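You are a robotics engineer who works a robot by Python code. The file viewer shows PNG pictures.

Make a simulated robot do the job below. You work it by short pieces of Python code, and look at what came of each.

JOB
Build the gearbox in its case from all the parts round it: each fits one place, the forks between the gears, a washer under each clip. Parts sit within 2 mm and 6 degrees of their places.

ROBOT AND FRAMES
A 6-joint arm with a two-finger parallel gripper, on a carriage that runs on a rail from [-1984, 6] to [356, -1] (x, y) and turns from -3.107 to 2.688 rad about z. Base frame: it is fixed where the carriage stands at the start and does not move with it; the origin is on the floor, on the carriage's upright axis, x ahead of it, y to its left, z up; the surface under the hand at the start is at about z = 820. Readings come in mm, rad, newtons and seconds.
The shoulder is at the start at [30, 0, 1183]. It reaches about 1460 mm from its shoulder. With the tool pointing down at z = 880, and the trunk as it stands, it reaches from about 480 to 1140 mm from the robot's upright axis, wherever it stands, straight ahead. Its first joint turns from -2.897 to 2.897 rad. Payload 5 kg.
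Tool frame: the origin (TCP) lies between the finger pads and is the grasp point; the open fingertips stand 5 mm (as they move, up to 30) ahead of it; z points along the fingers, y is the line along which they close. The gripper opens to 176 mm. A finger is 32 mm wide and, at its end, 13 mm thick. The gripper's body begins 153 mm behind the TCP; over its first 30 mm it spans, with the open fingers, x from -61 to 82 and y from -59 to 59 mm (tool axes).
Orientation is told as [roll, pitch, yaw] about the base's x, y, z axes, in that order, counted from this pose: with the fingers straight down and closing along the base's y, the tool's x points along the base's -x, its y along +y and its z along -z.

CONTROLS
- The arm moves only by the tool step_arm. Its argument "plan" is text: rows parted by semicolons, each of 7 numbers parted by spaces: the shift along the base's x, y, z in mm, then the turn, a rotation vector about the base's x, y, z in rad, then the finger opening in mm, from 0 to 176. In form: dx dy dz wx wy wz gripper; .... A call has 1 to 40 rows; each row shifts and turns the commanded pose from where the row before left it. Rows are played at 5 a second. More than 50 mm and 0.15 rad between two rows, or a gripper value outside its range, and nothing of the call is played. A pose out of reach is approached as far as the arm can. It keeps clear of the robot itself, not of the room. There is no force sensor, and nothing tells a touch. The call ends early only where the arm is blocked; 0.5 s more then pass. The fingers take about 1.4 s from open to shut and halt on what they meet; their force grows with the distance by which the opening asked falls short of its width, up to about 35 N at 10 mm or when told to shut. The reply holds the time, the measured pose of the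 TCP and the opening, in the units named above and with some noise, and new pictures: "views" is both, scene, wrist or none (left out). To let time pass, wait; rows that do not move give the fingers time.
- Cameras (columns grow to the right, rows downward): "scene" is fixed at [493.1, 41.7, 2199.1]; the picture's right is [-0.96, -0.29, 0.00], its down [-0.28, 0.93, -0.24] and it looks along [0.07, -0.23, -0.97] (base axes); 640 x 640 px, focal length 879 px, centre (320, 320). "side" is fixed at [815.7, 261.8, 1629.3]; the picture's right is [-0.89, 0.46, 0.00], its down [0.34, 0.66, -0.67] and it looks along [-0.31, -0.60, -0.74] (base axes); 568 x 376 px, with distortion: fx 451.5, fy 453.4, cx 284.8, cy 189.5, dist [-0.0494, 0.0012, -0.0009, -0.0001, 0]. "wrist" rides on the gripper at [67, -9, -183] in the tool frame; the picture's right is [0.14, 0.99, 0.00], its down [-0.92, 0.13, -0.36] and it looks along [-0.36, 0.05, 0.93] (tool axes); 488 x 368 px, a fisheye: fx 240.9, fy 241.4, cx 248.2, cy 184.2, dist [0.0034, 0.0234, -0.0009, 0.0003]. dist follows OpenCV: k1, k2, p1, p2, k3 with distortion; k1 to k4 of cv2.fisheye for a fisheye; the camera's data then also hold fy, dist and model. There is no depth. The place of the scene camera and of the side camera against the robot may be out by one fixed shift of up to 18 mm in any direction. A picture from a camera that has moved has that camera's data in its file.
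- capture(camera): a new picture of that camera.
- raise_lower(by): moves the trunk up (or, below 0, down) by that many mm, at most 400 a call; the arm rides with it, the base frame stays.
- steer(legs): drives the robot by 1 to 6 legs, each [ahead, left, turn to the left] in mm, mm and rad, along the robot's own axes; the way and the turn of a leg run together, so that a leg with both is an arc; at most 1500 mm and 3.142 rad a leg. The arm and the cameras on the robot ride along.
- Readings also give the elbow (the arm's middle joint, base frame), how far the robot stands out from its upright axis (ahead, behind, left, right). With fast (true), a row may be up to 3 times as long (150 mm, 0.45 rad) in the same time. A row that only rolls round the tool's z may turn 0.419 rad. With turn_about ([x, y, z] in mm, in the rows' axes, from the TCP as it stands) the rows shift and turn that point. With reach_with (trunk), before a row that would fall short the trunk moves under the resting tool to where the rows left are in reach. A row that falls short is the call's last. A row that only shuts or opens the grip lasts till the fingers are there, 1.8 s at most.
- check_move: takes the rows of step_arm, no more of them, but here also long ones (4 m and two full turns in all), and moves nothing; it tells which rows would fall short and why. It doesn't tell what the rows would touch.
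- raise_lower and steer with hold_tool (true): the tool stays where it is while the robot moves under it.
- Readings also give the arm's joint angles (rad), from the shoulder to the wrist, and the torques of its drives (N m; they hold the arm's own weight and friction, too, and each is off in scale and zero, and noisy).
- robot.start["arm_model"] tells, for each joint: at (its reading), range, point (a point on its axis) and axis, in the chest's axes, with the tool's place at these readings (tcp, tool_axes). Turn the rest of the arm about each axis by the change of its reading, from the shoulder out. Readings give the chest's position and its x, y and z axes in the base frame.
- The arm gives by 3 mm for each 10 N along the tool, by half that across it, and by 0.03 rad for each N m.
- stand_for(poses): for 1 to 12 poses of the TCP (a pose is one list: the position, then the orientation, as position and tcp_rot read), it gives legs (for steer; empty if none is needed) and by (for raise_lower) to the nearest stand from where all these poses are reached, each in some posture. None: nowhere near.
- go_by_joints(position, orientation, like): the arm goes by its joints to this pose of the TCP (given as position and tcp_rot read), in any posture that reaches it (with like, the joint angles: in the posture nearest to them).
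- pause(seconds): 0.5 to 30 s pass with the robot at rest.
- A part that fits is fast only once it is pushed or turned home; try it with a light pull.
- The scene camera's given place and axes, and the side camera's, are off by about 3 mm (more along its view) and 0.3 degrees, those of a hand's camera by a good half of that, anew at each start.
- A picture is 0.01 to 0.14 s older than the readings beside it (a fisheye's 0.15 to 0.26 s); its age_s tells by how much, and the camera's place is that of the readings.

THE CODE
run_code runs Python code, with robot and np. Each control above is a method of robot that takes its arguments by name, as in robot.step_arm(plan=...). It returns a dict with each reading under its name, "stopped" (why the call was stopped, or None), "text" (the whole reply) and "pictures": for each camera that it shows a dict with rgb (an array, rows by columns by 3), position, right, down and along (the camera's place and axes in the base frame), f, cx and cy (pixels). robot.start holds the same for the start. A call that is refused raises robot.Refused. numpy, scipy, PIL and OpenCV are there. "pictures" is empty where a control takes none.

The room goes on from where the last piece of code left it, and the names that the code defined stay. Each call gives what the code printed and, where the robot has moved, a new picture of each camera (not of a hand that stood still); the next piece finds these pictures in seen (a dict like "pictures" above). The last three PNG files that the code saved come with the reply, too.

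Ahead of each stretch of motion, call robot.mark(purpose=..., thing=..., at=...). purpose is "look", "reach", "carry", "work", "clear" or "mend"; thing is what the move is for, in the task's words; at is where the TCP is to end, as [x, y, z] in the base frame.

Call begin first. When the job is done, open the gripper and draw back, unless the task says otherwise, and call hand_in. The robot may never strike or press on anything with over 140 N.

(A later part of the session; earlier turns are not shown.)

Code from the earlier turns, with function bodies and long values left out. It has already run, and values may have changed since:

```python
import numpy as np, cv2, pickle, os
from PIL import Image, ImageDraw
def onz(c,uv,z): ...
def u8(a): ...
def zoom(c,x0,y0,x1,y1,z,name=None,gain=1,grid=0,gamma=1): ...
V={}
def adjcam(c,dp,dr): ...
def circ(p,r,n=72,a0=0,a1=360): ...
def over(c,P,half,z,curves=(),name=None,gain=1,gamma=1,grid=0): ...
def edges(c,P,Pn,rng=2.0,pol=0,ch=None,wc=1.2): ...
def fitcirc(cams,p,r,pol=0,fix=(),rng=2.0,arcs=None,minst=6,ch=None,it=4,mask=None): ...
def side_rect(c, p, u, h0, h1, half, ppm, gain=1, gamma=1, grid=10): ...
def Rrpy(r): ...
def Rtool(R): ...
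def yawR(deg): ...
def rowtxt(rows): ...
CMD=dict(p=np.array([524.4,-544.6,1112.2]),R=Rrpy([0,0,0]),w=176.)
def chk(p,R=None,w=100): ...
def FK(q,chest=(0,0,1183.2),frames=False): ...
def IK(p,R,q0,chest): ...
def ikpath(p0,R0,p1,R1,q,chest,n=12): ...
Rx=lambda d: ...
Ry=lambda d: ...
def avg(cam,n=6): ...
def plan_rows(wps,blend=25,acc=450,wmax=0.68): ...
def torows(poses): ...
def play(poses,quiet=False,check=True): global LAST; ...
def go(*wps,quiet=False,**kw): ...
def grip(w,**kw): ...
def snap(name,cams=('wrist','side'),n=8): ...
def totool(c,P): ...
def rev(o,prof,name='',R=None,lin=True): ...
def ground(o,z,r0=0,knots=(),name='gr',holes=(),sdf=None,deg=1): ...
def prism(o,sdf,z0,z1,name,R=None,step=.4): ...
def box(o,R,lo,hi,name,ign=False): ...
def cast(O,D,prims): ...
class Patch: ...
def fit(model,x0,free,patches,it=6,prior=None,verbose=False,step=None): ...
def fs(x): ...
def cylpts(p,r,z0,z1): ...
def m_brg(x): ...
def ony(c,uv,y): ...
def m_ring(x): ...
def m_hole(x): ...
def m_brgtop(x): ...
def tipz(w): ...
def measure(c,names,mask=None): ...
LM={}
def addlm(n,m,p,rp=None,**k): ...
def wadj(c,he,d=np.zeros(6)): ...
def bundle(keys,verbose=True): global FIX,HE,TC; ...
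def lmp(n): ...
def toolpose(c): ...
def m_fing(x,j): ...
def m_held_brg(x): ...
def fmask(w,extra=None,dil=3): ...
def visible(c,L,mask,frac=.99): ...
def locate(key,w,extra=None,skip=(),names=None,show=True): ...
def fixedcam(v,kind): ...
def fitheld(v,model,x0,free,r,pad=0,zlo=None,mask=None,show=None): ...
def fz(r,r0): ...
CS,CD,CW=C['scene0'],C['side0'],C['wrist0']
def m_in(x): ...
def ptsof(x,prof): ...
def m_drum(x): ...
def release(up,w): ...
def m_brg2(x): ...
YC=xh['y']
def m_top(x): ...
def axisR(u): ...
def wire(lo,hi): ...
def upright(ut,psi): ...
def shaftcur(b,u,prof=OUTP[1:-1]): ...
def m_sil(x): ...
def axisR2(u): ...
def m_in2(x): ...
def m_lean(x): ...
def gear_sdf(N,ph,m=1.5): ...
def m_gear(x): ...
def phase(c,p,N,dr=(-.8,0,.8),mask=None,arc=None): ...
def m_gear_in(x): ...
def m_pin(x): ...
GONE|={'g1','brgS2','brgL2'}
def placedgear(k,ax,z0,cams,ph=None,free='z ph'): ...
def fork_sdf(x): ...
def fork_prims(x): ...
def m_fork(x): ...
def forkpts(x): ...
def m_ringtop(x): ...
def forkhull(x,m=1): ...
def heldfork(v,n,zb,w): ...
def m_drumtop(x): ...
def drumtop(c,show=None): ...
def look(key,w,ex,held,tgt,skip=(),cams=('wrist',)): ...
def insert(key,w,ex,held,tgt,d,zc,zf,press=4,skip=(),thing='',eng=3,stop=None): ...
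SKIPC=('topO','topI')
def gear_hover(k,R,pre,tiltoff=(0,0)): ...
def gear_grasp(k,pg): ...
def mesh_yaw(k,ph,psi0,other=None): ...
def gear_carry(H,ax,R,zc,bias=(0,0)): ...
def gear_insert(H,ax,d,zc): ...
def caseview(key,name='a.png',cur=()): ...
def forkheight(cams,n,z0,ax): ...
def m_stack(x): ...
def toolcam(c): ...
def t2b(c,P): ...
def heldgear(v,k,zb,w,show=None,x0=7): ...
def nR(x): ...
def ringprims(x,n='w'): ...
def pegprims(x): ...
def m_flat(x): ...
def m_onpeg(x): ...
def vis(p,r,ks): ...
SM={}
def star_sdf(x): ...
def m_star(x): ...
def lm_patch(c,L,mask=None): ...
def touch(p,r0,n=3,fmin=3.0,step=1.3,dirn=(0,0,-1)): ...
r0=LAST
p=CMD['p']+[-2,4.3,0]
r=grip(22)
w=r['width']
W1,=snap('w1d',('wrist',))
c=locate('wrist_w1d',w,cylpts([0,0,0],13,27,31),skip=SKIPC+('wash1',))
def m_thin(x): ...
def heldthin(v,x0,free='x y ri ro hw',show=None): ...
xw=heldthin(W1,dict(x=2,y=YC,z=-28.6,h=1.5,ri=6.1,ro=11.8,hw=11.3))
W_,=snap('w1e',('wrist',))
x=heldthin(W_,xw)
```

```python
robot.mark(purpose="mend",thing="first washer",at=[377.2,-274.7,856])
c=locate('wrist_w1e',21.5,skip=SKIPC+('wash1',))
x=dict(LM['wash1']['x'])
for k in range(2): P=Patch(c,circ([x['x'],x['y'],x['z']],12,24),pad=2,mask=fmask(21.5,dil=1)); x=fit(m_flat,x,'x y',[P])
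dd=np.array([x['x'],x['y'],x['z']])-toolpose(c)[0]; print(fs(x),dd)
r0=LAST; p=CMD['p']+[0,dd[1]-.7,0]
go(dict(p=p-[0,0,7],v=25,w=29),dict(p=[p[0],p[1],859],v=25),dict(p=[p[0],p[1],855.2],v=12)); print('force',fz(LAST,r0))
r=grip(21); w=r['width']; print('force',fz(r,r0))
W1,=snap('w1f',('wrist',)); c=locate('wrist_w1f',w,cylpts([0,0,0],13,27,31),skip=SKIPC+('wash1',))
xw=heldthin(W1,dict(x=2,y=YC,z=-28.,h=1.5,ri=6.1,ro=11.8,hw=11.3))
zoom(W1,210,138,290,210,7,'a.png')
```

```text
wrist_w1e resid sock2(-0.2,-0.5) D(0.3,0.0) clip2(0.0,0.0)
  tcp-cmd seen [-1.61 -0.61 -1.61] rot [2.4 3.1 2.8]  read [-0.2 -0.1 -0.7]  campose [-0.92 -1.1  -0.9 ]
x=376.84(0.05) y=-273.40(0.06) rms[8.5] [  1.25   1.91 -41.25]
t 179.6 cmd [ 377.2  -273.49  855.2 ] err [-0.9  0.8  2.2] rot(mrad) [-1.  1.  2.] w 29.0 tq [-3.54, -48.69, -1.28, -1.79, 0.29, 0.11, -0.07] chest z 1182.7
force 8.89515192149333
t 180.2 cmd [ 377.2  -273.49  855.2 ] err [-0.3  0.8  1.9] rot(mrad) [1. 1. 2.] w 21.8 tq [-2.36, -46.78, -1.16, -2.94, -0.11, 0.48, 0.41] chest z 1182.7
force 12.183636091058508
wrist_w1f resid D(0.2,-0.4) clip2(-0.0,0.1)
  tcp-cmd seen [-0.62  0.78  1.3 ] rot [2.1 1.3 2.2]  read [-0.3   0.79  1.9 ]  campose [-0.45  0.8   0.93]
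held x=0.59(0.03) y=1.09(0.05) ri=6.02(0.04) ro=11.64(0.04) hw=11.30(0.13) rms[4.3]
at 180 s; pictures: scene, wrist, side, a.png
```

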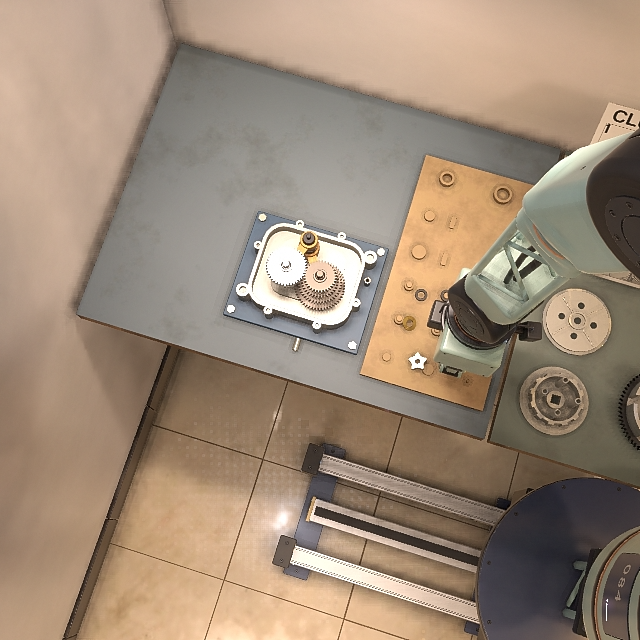

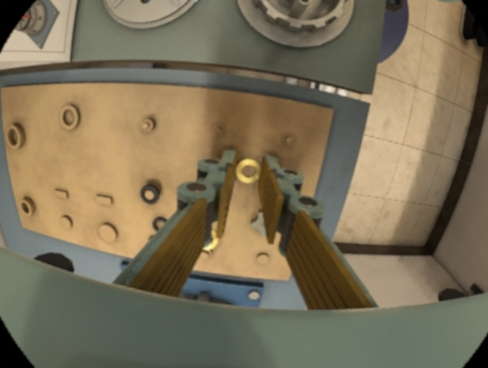

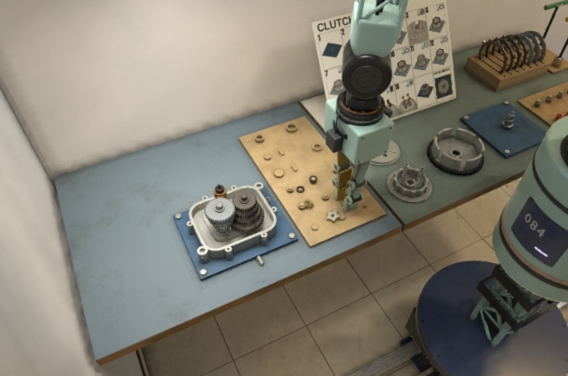

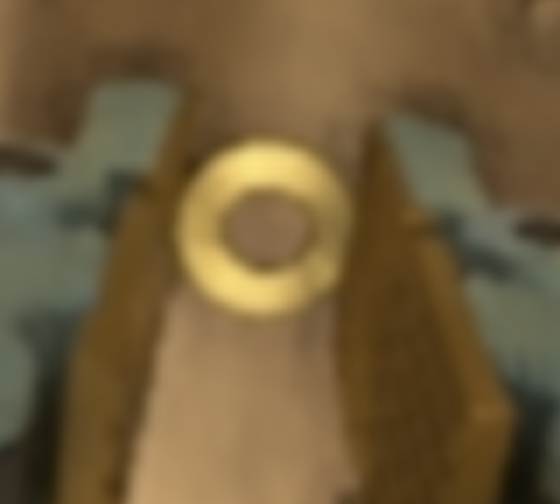

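```python
robot.mark(purpose="carry",thing="first washer",at=[606,-314,949])
p=CMD['p'].copy(); go(dict(p=p+[0,0,3.5],v=6),dict(p=p+[0,0,16],v=35))
W_,=snap('w1g',('wrist',)); x=heldthin(W_,xw); zoom(W_,210,138,290,210,7,'a.png')
```

```text
t 181.8 cmd [ 377.2  -273.49  871.2 ] err [-0.4 -1.4 -2.1] rot(mrad) [1. 1. 2.] w 20.7 tq [-2.54, -52.88, -1.33, -5.47, -0.3, 0.29, -0.08] chest z 1182.6
held x=-2.52(0.09) y=1.61(0.05) ri=6.15(0.09) ro=11.05(0.08) hw=10.65(0.09) rms[5.6]
at 182 s; pictures: scene, wrist, side, a.png
```

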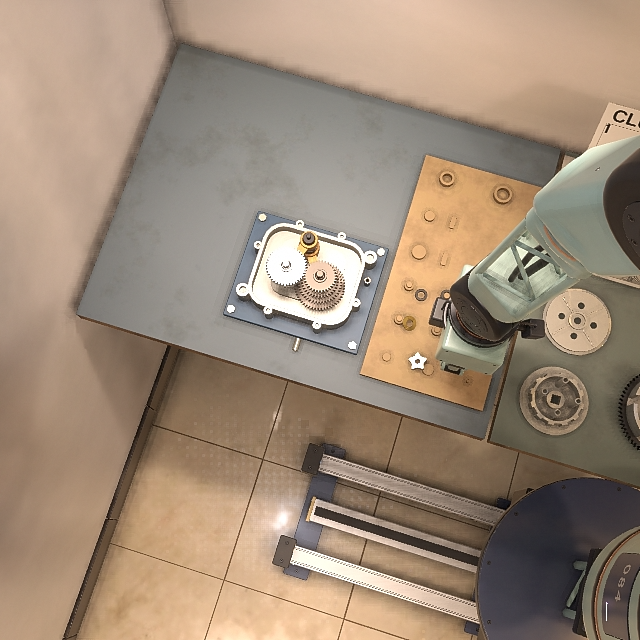

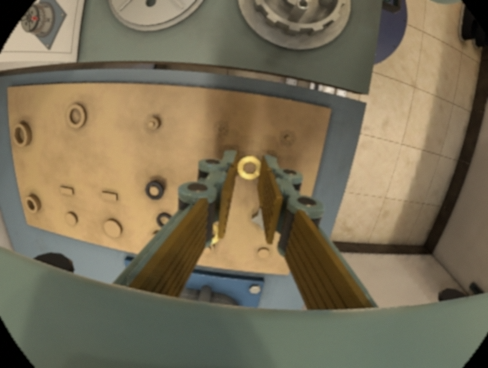

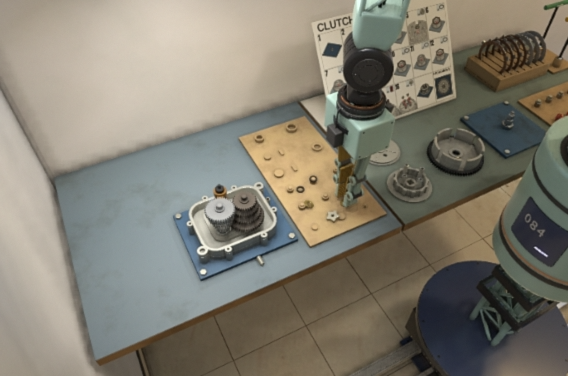

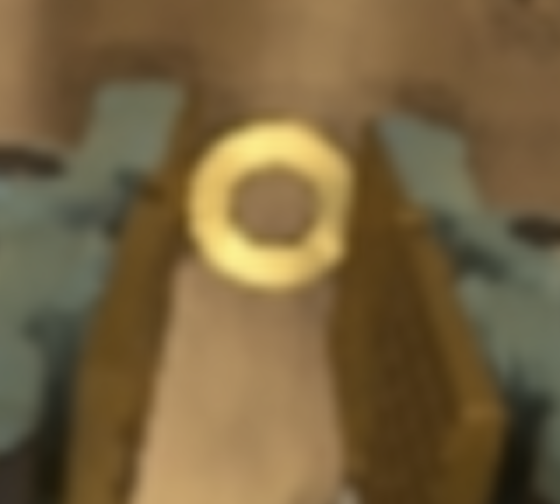

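```python
robot.mark(purpose="mend",thing="first washer",at=[377,-273,857])
e0=np.array(LAST['position'])-CMD['p']
r=robot.steer(legs=[[-60,0,0]],hold_tool=True); print(r['position'],r['tcp_rot'],r['chest position'],r['joint angles'],r['stopped']); LAST=r
CH=np.array(r['chest position'])
W_,=snap('w1h',('wrist',)); c=locate('wrist_w1h',20.7,skip=SKIPC+('wash1',))
x=dict(LM['wash1']['x'],x=376.8,y=-273)
for k in range(2): P=Patch(c,circ([x['x'],x['y'],x['z']],12,24),pad=2,mask=fmask(20.7,dil=1)); x=fit(m_flat,x,'x y',[P])
dd=np.array([x['x'],x['y'],x['z']])-toolpose(c)[0]; print(fs(x),dd)
def boardcorner(c,mask=None,z=827.0,c0=(307.8,-202.3)):
    """near corner of the parts board from its two top edges"""
    out=[]
    for ax,pts in((0,np.linspace([c0[0],c0[1]-8,z],[c0[0]-.35,c0[1]-95,z],45)),(1,np.linspace([c0[0]+8,c0[1],z],[c0[0]+95,c0[1]-.35,z],45))):
        Pn=pts+([-1,0,0] if ax==0 else [0,1,0]); e,n,st=edges(c,pts,Pn,3,1,ch=[-.6,0,.6]); Q=onz(c,e,z); ok=st>.5*np.percentile(st,75)
        if mask is not None: u=np.round(e).astype(int); ok&=mask[u[:,1],u[:,0]]
        dv=(Q-pts)[ok,ax]; out.append(c0[ax]+np.median(dv)); print('  edge',ax,ok.sum(),np.round(np.percentile(dv,[15,50,85]),2))
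    return np.array(out)
print(boardcorner(c,cv2.erode(fmask(20.7).astype(np.uint8),np.ones((5,5)))>0), boardcorner(CS))
```

```text
[376.0, -273.8, 869.7] [0.001, 0.001, 0.002] [-152.7, 1.6, 1182.9] [0.503, 0.682, 0.0, 2.286, 0.005, 0.175, -0.51] None
wrist_w1h resid D(0.3,-0.0) clip2(-0.0,0.0)
  tcp-cmd seen [-1.35  0.59 -1.6 ] rot [0.9 2.3 2.3]  read [-1.2  -0.31 -1.5 ]  campose [-0.99  0.27 -1.39]
x=376.62(0.04) y=-271.50(0.06) rms[8.1] [  0.77   1.4  -41.15]
  edge 0 45 [-0.84 -0.75 -0.65]
  edge 1 33 [-0.63 -0.53 -0.52]
  edge 0 45 [0.   0.15 0.16]
  edge 1 34 [-1.91  0.16  0.32]
[ 307.05 -202.83] [ 307.95 -202.14]
at 184 s; pictures: scene, wrist, side
```

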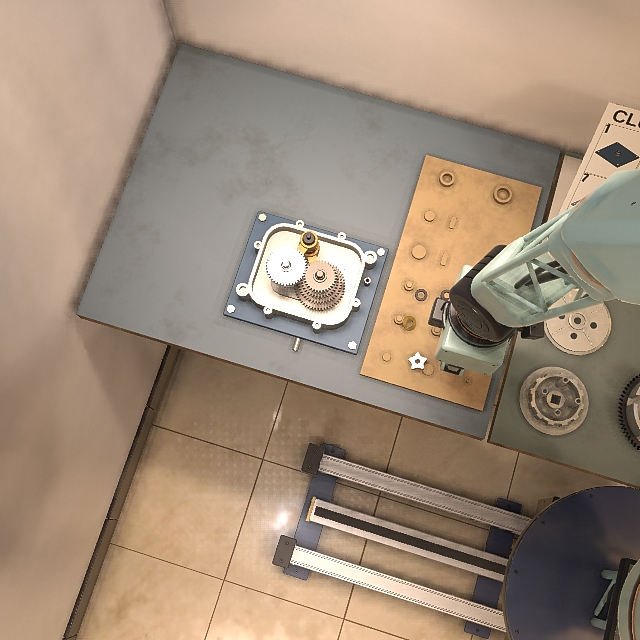

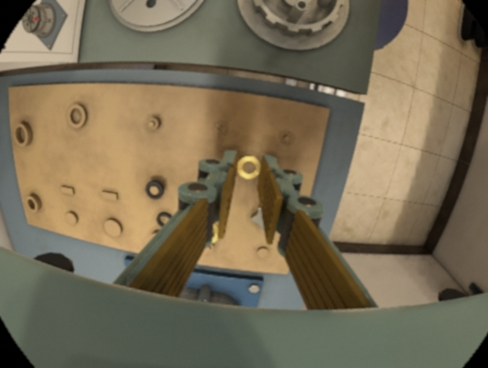

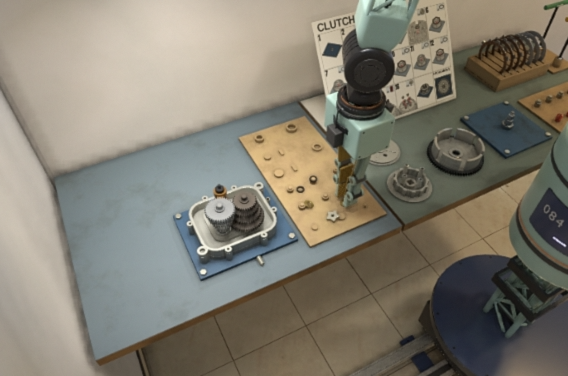

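```python
import inspect, glob
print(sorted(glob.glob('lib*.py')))
def src(name):
    import re
    for f in sorted(glob.glob('lib*.py'),key=lambda s:int(re.findall(r'\d+',s)[0]) if re.findall(r'\d+',s) else 0)[::-1]:
        t=open(f).read().split('\n')
        for i,l in enumerate(t):
            if l.startswith('def '+name+'('):
                j=i+1
                while j<len(t) and (t[j].startswith(' ') or t[j]==''): j+=1
                return '#'+f+'\n'+'\n'.join(t[i:j])
    return name+' not in lib'
for n in 'go plan_rows play grip release touch fz yawR Rtool snap locate toolpose toolcam t2b fixedcam look insert'.split(): print(src(n))
```

```text
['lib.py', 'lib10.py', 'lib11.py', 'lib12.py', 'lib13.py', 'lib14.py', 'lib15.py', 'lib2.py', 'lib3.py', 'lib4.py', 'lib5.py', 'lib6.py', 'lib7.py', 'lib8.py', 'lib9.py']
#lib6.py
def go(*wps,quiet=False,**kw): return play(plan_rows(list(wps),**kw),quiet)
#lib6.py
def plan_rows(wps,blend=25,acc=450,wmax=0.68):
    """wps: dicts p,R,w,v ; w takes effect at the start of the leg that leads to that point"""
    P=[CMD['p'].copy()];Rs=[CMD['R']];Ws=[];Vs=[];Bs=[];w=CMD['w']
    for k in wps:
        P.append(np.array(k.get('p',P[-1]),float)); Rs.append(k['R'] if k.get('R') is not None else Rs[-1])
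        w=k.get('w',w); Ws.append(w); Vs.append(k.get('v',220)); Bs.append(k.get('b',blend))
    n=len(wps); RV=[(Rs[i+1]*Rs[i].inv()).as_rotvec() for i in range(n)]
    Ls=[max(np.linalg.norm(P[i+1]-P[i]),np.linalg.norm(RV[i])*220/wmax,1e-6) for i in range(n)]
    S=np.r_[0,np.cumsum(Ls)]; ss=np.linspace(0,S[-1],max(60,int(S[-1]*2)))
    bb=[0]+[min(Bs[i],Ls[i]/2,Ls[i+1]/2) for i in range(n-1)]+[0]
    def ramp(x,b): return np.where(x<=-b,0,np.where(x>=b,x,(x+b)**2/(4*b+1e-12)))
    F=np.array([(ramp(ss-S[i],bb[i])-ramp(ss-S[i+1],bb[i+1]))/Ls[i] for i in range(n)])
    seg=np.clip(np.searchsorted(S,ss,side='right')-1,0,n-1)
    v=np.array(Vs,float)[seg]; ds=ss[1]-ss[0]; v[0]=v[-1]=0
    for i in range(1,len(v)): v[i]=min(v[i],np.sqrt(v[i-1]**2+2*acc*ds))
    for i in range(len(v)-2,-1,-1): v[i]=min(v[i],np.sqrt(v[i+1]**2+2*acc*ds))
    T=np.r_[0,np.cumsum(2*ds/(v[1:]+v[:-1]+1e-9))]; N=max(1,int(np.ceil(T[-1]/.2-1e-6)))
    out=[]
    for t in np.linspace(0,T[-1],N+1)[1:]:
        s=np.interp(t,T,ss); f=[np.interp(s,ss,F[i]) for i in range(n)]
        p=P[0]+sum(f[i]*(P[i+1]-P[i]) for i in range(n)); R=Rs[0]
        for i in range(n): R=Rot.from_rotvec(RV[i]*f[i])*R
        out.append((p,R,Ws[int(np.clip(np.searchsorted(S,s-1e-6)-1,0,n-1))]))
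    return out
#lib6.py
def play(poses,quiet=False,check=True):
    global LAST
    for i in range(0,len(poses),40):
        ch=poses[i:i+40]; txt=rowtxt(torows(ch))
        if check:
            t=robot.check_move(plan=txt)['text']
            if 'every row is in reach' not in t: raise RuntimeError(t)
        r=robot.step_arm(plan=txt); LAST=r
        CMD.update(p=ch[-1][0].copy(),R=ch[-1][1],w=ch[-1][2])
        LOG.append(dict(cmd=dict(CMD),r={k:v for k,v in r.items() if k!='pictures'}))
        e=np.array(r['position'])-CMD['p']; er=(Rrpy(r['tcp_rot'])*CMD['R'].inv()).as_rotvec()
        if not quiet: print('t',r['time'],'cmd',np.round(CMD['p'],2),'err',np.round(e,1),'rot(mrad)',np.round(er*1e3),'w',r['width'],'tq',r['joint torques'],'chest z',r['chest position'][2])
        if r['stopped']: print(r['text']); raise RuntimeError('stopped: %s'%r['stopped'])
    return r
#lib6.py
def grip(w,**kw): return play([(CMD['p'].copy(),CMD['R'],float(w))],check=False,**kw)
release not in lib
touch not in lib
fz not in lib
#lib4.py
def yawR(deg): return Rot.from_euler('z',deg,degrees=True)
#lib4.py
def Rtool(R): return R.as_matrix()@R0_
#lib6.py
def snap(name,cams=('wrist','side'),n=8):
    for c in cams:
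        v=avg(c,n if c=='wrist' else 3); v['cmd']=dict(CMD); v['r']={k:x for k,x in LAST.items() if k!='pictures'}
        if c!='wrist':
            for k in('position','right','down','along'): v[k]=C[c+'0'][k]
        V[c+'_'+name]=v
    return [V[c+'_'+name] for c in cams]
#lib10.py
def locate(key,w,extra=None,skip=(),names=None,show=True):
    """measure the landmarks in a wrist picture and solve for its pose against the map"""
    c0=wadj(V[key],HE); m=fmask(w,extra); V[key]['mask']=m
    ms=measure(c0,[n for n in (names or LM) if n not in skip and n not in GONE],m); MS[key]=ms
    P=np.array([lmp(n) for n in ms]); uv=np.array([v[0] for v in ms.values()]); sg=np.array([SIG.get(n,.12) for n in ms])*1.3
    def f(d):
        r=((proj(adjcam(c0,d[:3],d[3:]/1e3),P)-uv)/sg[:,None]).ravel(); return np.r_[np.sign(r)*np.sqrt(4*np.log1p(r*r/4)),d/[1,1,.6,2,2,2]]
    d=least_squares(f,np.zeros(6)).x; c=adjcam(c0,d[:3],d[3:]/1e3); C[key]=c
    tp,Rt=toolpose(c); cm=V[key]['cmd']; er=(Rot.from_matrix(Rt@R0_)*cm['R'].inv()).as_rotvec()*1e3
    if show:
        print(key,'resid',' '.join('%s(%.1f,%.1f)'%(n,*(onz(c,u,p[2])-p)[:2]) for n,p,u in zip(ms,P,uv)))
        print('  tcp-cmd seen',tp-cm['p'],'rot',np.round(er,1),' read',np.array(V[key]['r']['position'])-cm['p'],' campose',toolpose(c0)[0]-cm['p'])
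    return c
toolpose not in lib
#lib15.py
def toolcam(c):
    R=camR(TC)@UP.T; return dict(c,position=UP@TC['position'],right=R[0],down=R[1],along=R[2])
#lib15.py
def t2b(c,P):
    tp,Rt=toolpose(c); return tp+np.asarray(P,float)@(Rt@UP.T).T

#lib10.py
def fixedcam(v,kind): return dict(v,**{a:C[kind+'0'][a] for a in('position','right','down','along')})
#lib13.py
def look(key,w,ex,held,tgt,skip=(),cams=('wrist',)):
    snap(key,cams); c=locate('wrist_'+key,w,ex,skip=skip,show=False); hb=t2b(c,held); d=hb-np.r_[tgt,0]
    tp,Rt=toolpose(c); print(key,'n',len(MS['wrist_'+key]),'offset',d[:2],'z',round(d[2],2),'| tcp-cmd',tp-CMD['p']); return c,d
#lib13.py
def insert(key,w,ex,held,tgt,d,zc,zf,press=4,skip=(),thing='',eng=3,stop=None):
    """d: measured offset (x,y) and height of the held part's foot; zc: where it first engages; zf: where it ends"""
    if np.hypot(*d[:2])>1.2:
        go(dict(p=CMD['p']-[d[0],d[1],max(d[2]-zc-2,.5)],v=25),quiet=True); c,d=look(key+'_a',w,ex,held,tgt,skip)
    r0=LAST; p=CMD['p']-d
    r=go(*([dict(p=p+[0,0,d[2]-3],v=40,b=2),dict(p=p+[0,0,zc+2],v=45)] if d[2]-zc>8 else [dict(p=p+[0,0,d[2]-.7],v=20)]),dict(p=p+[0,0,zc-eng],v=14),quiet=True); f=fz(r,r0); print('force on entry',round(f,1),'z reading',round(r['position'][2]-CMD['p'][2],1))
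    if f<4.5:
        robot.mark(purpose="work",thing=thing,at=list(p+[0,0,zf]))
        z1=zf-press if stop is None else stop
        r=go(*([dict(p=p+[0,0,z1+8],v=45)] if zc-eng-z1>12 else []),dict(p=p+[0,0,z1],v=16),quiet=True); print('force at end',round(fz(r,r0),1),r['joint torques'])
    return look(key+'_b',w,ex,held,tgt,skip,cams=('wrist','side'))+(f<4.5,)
at 184 s; pictures: none, as the robot has not moved
```

```python
for n in 'fitheld heldthin m_flat m_thin m_onpeg m_star m_top rev box prism ground boardcorner edges over zoom rect hcat vcat proj onz tri circ upright IK FK ikpath drumtop caseview'.split(): print(src(n))
print({k:{a:(round(float(b),2) if np.isscalar(b) else None) for a,b in v.items() if not a.startswith('_')} for k,v in SM.items()})
print({n:np.round(lmp(n),1) for n in LM}); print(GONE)
```

```text
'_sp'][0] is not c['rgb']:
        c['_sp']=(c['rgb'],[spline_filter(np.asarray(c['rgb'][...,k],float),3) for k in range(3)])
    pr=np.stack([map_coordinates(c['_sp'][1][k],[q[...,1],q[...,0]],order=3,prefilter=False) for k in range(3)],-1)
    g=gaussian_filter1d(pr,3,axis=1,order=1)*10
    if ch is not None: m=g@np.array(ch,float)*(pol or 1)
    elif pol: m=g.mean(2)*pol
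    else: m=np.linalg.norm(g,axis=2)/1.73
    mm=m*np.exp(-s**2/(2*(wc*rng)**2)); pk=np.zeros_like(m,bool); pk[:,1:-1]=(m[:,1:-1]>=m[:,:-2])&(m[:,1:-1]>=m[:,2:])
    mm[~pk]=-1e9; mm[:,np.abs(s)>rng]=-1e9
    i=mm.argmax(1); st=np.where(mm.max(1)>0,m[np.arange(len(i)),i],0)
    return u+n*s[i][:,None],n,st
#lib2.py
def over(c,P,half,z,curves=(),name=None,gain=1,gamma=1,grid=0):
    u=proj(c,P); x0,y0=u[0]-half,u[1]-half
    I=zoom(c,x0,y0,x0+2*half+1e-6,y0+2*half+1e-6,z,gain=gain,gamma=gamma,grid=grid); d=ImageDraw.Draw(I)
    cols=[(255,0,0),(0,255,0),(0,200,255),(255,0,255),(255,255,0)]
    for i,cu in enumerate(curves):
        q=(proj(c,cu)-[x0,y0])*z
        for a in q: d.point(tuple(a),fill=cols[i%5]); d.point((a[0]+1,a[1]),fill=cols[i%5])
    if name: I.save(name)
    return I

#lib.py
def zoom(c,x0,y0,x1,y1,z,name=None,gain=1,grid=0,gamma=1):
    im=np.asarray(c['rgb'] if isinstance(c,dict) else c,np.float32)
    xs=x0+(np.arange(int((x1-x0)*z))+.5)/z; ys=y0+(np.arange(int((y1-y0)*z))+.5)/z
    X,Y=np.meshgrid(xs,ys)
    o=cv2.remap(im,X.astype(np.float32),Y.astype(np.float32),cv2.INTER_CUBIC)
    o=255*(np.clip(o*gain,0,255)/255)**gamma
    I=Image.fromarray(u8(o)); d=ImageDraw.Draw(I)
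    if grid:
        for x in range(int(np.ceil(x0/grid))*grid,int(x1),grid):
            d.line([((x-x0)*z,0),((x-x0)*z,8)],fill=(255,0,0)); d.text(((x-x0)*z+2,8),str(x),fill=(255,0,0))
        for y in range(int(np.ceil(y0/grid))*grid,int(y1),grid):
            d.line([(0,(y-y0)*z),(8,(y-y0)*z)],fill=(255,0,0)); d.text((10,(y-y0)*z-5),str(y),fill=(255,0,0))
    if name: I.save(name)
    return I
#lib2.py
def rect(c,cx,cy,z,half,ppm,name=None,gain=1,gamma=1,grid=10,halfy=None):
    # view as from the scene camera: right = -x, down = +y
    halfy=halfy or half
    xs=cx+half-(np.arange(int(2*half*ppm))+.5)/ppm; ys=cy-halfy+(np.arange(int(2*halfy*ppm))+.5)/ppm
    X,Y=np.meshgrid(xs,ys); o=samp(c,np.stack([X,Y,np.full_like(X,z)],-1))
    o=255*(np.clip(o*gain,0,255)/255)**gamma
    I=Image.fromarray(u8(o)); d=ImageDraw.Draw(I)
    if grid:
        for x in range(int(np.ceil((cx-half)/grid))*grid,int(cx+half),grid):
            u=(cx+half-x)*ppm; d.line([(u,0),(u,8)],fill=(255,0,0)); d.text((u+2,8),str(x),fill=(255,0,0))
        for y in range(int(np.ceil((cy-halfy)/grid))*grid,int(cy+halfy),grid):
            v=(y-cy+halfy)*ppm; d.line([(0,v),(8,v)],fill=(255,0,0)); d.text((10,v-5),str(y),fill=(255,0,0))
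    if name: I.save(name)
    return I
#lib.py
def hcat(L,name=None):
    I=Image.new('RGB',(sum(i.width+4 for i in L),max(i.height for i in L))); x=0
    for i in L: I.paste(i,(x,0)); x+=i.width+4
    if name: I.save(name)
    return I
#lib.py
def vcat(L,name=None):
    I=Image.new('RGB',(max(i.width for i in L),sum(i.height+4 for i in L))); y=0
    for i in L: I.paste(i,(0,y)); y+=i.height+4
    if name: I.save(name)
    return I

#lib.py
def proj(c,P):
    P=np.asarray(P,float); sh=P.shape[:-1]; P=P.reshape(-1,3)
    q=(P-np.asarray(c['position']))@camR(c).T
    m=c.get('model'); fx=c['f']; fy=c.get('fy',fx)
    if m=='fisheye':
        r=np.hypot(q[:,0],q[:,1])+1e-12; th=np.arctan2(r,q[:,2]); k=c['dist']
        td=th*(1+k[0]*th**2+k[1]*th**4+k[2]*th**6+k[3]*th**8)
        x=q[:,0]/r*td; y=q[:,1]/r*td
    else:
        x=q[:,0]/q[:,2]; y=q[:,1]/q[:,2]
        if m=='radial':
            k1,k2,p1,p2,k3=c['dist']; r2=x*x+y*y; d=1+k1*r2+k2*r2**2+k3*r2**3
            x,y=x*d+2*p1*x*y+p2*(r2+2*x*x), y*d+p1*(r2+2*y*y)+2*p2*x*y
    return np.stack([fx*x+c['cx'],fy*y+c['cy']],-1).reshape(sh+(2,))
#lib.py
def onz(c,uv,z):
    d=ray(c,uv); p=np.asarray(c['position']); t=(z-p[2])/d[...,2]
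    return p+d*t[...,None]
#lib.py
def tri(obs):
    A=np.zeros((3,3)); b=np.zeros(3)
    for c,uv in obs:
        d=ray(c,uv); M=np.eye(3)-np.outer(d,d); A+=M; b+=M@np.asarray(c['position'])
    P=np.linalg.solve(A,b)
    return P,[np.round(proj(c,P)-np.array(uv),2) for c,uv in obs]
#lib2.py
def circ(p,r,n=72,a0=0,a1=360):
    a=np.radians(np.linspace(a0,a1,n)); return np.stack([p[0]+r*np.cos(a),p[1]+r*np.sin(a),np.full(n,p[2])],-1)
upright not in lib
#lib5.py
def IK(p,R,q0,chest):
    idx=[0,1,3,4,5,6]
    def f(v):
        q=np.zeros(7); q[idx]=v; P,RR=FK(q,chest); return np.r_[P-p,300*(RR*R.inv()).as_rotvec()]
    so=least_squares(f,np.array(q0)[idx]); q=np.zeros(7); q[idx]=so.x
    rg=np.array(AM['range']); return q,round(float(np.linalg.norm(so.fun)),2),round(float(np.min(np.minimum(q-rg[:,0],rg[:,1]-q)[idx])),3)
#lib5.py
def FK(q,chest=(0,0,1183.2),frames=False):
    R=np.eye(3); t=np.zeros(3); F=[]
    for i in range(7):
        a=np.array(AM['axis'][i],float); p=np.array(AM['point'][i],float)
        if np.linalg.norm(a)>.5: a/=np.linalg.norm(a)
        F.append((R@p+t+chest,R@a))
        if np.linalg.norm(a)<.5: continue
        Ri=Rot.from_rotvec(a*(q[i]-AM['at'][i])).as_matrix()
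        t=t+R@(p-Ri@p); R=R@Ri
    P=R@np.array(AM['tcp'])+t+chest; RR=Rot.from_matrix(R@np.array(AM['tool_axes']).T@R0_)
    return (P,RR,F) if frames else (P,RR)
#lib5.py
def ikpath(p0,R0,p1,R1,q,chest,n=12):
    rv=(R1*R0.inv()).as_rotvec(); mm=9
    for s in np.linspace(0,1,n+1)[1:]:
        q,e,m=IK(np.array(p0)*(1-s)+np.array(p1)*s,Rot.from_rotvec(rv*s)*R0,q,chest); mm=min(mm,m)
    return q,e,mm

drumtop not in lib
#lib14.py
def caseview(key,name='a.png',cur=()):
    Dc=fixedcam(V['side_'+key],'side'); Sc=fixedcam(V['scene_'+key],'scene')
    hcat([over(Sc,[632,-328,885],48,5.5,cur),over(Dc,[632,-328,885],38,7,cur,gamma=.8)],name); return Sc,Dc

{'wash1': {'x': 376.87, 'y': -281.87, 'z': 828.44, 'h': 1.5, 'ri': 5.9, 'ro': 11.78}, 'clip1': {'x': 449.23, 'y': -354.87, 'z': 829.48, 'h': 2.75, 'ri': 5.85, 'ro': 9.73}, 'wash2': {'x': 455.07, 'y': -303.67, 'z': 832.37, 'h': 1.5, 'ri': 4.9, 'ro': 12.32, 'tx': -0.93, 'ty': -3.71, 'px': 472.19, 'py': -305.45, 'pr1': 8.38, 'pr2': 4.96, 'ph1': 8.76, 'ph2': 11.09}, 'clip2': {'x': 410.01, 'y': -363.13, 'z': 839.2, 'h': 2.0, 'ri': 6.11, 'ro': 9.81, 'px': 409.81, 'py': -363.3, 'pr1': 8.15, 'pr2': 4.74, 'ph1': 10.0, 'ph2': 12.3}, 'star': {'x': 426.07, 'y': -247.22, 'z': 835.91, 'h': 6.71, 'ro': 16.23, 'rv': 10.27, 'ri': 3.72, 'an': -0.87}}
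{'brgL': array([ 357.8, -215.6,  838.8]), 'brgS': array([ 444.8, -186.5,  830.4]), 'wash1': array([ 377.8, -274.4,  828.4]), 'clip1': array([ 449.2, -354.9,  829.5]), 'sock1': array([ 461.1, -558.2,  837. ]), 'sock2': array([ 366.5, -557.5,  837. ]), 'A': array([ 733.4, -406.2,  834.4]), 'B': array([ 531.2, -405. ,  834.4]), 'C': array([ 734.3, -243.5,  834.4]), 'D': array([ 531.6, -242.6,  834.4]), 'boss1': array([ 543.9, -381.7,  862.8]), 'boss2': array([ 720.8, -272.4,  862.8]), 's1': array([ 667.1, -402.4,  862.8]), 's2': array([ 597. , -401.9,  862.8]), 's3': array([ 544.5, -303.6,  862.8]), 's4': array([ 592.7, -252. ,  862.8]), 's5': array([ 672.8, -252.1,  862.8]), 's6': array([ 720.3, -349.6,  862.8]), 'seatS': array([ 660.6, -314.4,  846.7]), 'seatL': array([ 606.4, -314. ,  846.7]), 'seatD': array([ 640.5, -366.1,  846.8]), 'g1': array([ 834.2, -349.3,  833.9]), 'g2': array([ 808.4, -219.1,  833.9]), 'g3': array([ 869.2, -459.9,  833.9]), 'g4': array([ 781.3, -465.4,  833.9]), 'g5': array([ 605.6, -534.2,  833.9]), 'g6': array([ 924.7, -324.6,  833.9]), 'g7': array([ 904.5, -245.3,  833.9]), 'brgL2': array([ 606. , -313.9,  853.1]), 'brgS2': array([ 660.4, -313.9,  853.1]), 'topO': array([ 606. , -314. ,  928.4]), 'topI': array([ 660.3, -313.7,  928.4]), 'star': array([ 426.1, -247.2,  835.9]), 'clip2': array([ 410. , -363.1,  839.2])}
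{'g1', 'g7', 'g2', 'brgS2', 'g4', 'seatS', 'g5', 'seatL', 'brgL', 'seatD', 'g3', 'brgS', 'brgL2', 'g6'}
at 184 s; pictures: none, as the robot has not moved
```

```python
for n in 'fitheld heldthin m_flat m_thin m_onpeg m_star m_top rev box prism ground boardcorner'.split(): print(src(n))
print(sorted(V.keys())[-12:], list(V.keys())[-10:])
snap('n0',('wrist','side','scene'))
Sc=fixedcam(V['scene_n0'],'scene'); Dc=fixedcam(V['side_n0'],'side')
Image.fromarray(u8(V['scene_n0']['rgb'])).resize((960,960),Image.BICUBIC).save('a.png')
Image.fromarray(u8(V['side_n0']['rgb'])).resize((1136,752),Image.BICUBIC).save('b.png')
Image.fromarray(u8(V['wrist_n0']['rgb'])).resize((1220,920),Image.BICUBIC).save('c.png')
```

```text
fitheld not in lib
heldthin not in lib
m_flat not in lib
m_thin not in lib
m_onpeg not in lib
m_star not in lib
m_top not in lib
#lib7.py
#lib7.py
#lib7.py
#lib7.py
boardcorner not in lib
['wrist_out0', 'wrist_out1', 'wrist_out2', 'wrist_out3', 'wrist_w1a', 'wrist_w1b', 'wrist_w1c', 'wrist_w1d', 'wrist_w1e', 'wrist_w1f', 'wrist_w1g', 'wrist_w1h'] ['side_w1a', 'scene_w1a', 'wrist_w1b', 'side_w1b', 'wrist_w1c', 'wrist_w1d', 'wrist_w1e', 'wrist_w1f', 'wrist_w1g', 'wrist_w1h']
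at 184 s; pictures: a.png, b.png, c.png
```

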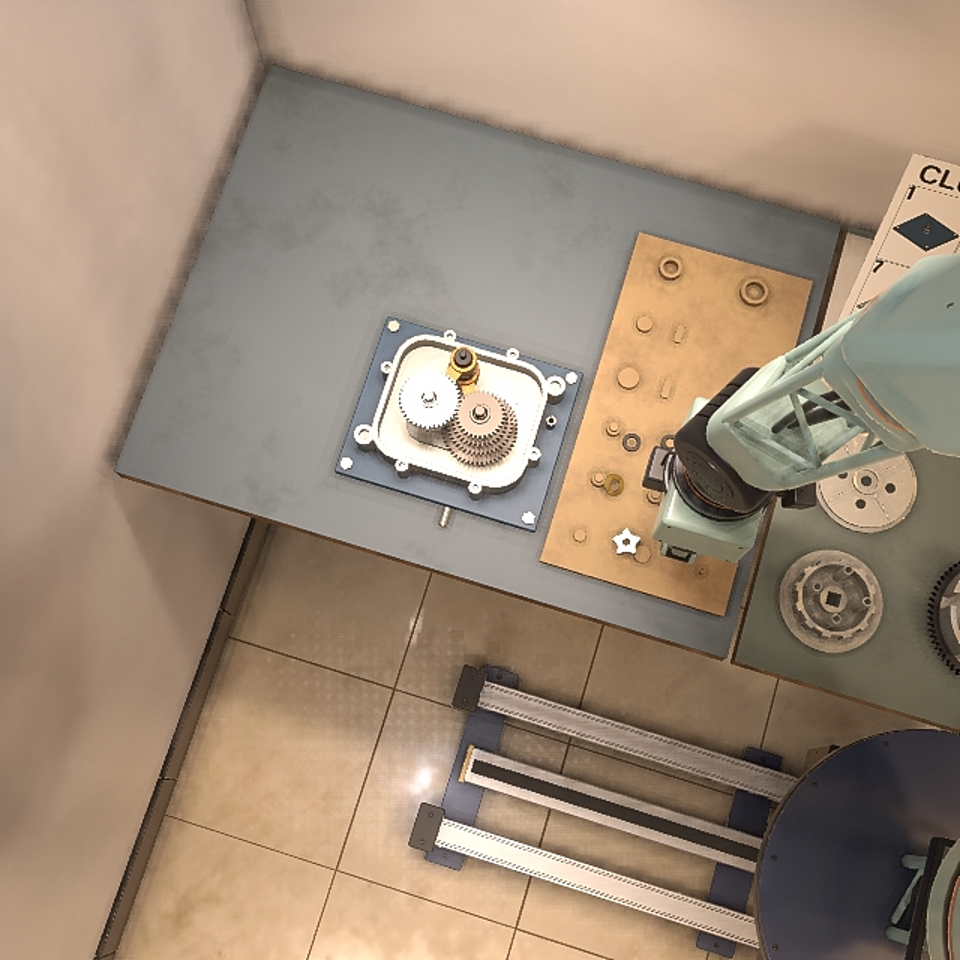

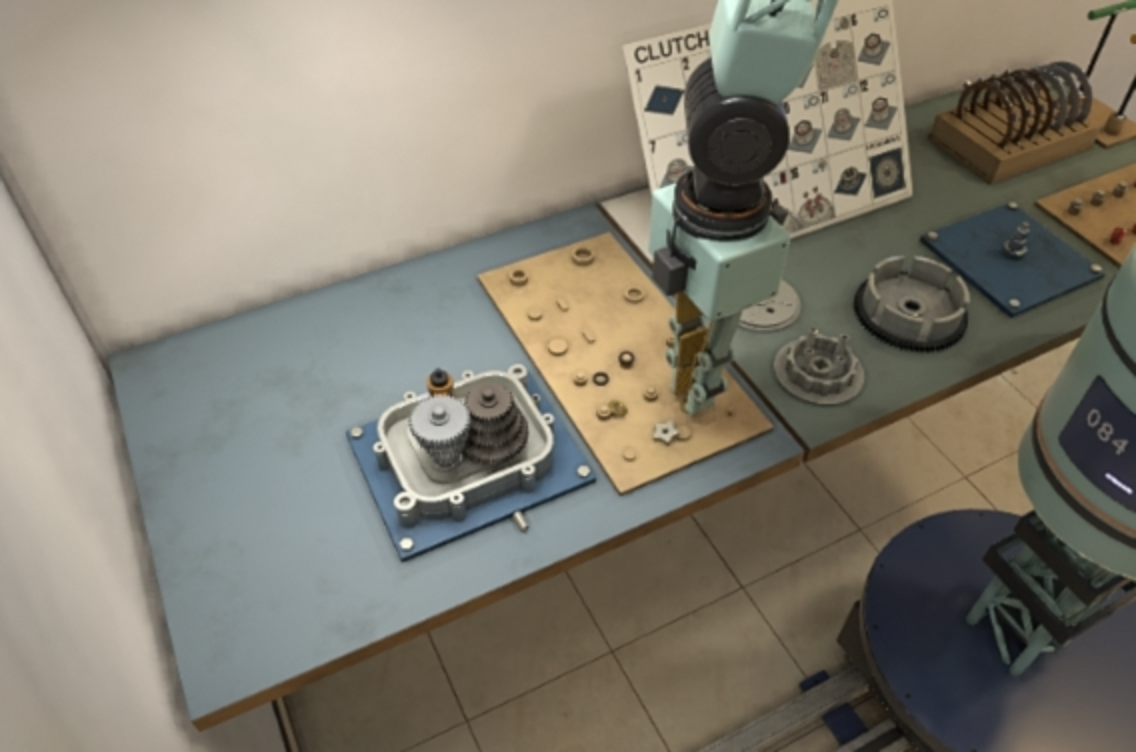

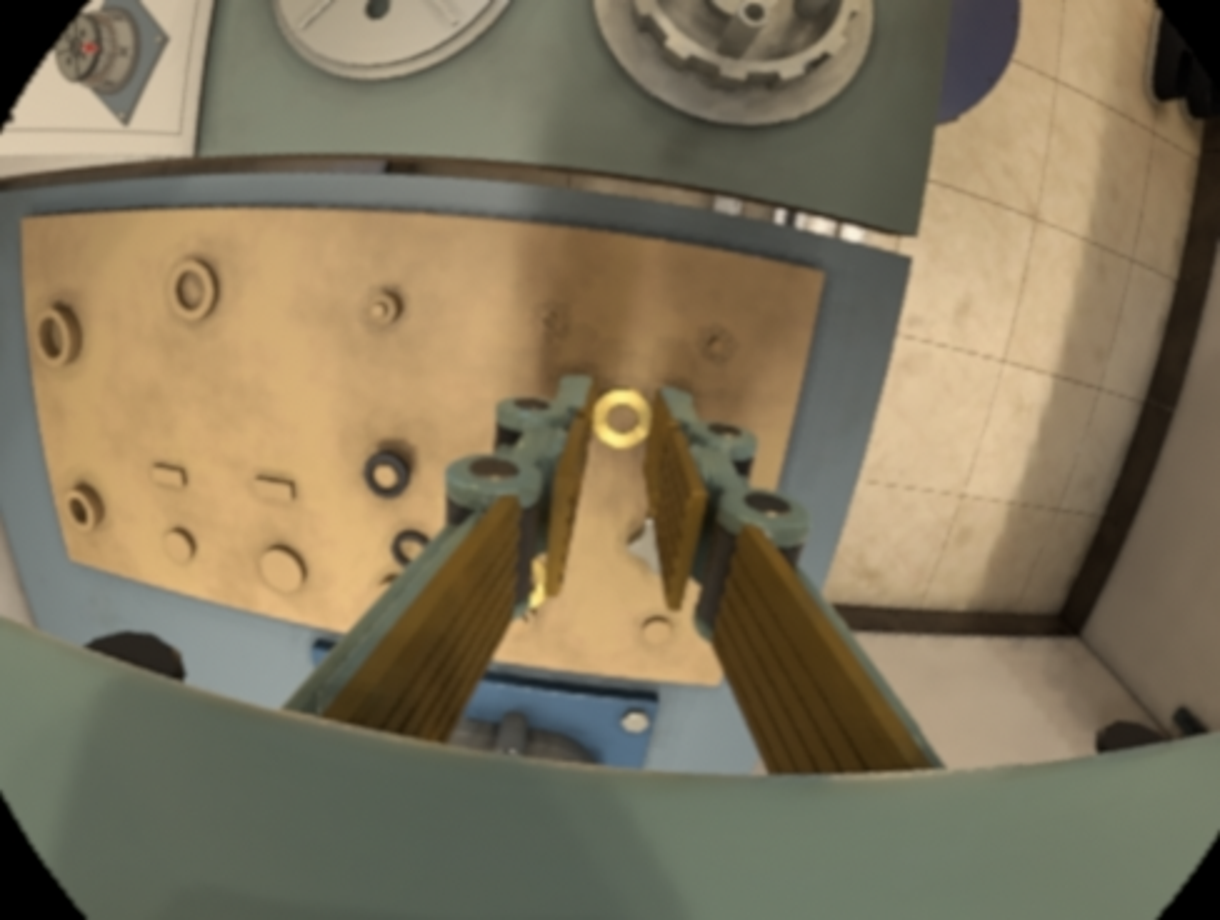

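```python
robot.mark(purpose="mend",thing="first washer",at=[311,-206.5,857])
r0=LAST
print(LAST['position'],LAST['joint torques'])
r=go(dict(p=[378.0,-272.6,862.5],w=14,v=40),quiet=True); r0=r
r=go(dict(p=[378.0,-272.6,856.4],v=14),quiet=True); print('f',fz(r,r0),r['position'],r['width'])
snap('w1i',('wrist',))
c=locate('wrist_w1i',14,None,skip=SKIPC+('wash1',))
over(c,[377,-272,828.4],45,9,[circ([376.6,-271.5,828.4],11.8)],'a.png')
```

```text
[376.0, -273.8, 869.7] [-3.31, -54.78, -0.06, -7.03, 0.17, 0.11, -0.05]
f 8.965481109210945 [378.1, -272.5, 858.3] 13.7
wrist_w1i resid D(0.4,-0.3) clip2(-0.0,0.0)
  tcp-cmd seen [-1.02  0.71  0.85] rot [1.8 1.6 2.1]  read [0.1 0.1 1.9]  campose [-0.67 -0.05  0.86]
at 186 s; pictures: scene, wrist, side, a.png
```

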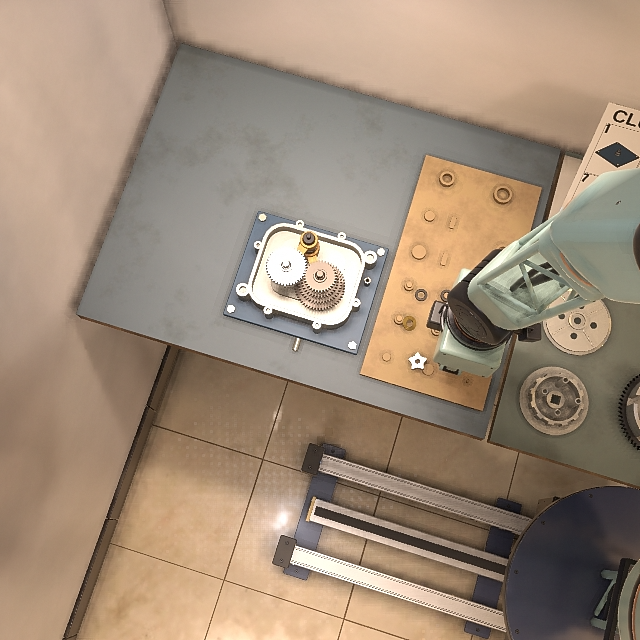

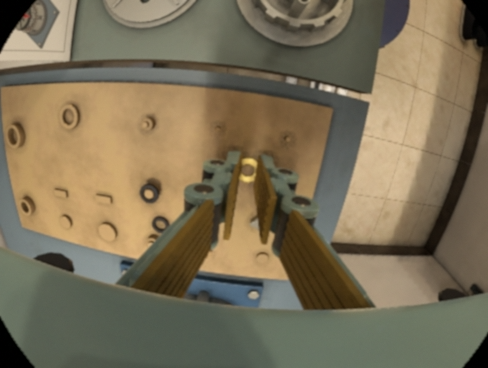

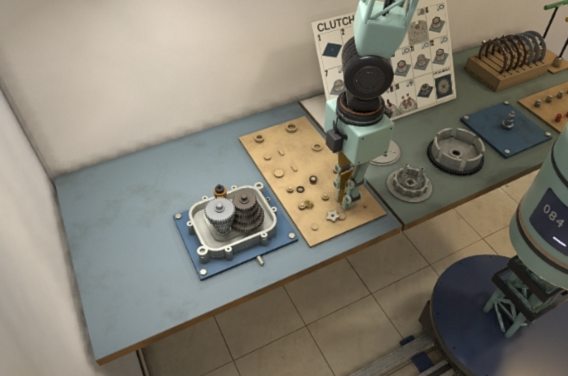

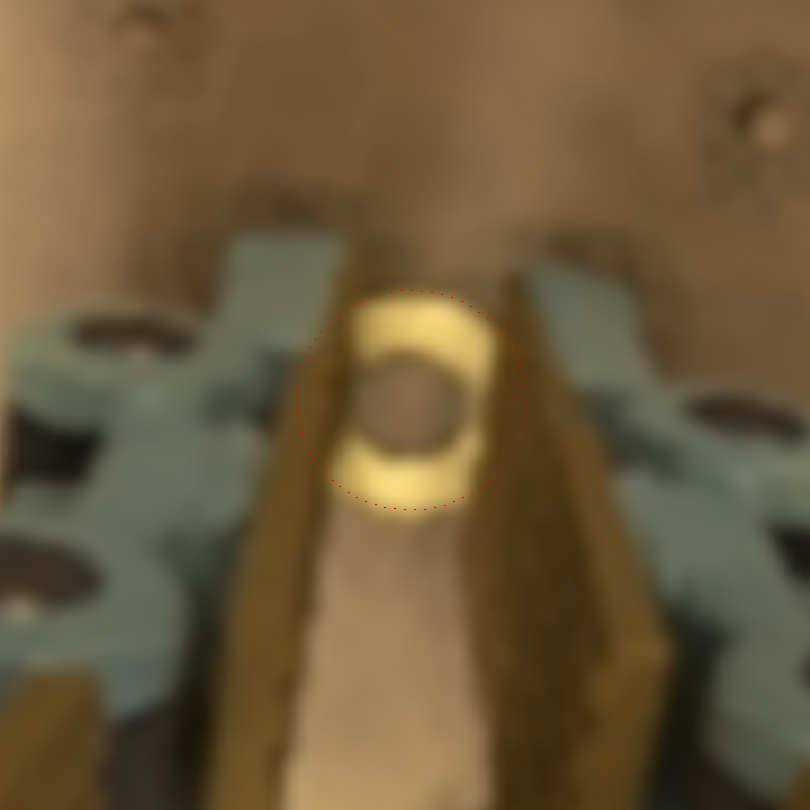

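```python
R00=r0
r=go(dict(p=[375.8,-256,856.6],v=45),quiet=True); print('f',fz(r,r0),r['position'],r['width'],r['joint torques'])
snap('w1j',('wrist',))
c=locate('wrist_w1j',14,None,skip=SKIPC+('wash1',))
over(c,[375,-256,828.4],45,9,[circ([374.4,-255,828.4],11.8)],'a.png')
```

```text
f 11.631355797776477 [376.3, -256.7, 858.0] 13.9 [-4.6, -49.71, 0.84, -3.28, -0.41, 1.06, 0.41]
wrist_w1j resid D(1.2,0.1) clip2(-0.1,0.0)
  tcp-cmd seen [-0.95 -1.84  1.01] rot [-6.1 -1.2  1.4]  read [ 0.5 -0.7  1.4]  campose [-1.59 -0.55  1.18]
at 186 s; pictures: scene, wrist, side, a.png
```

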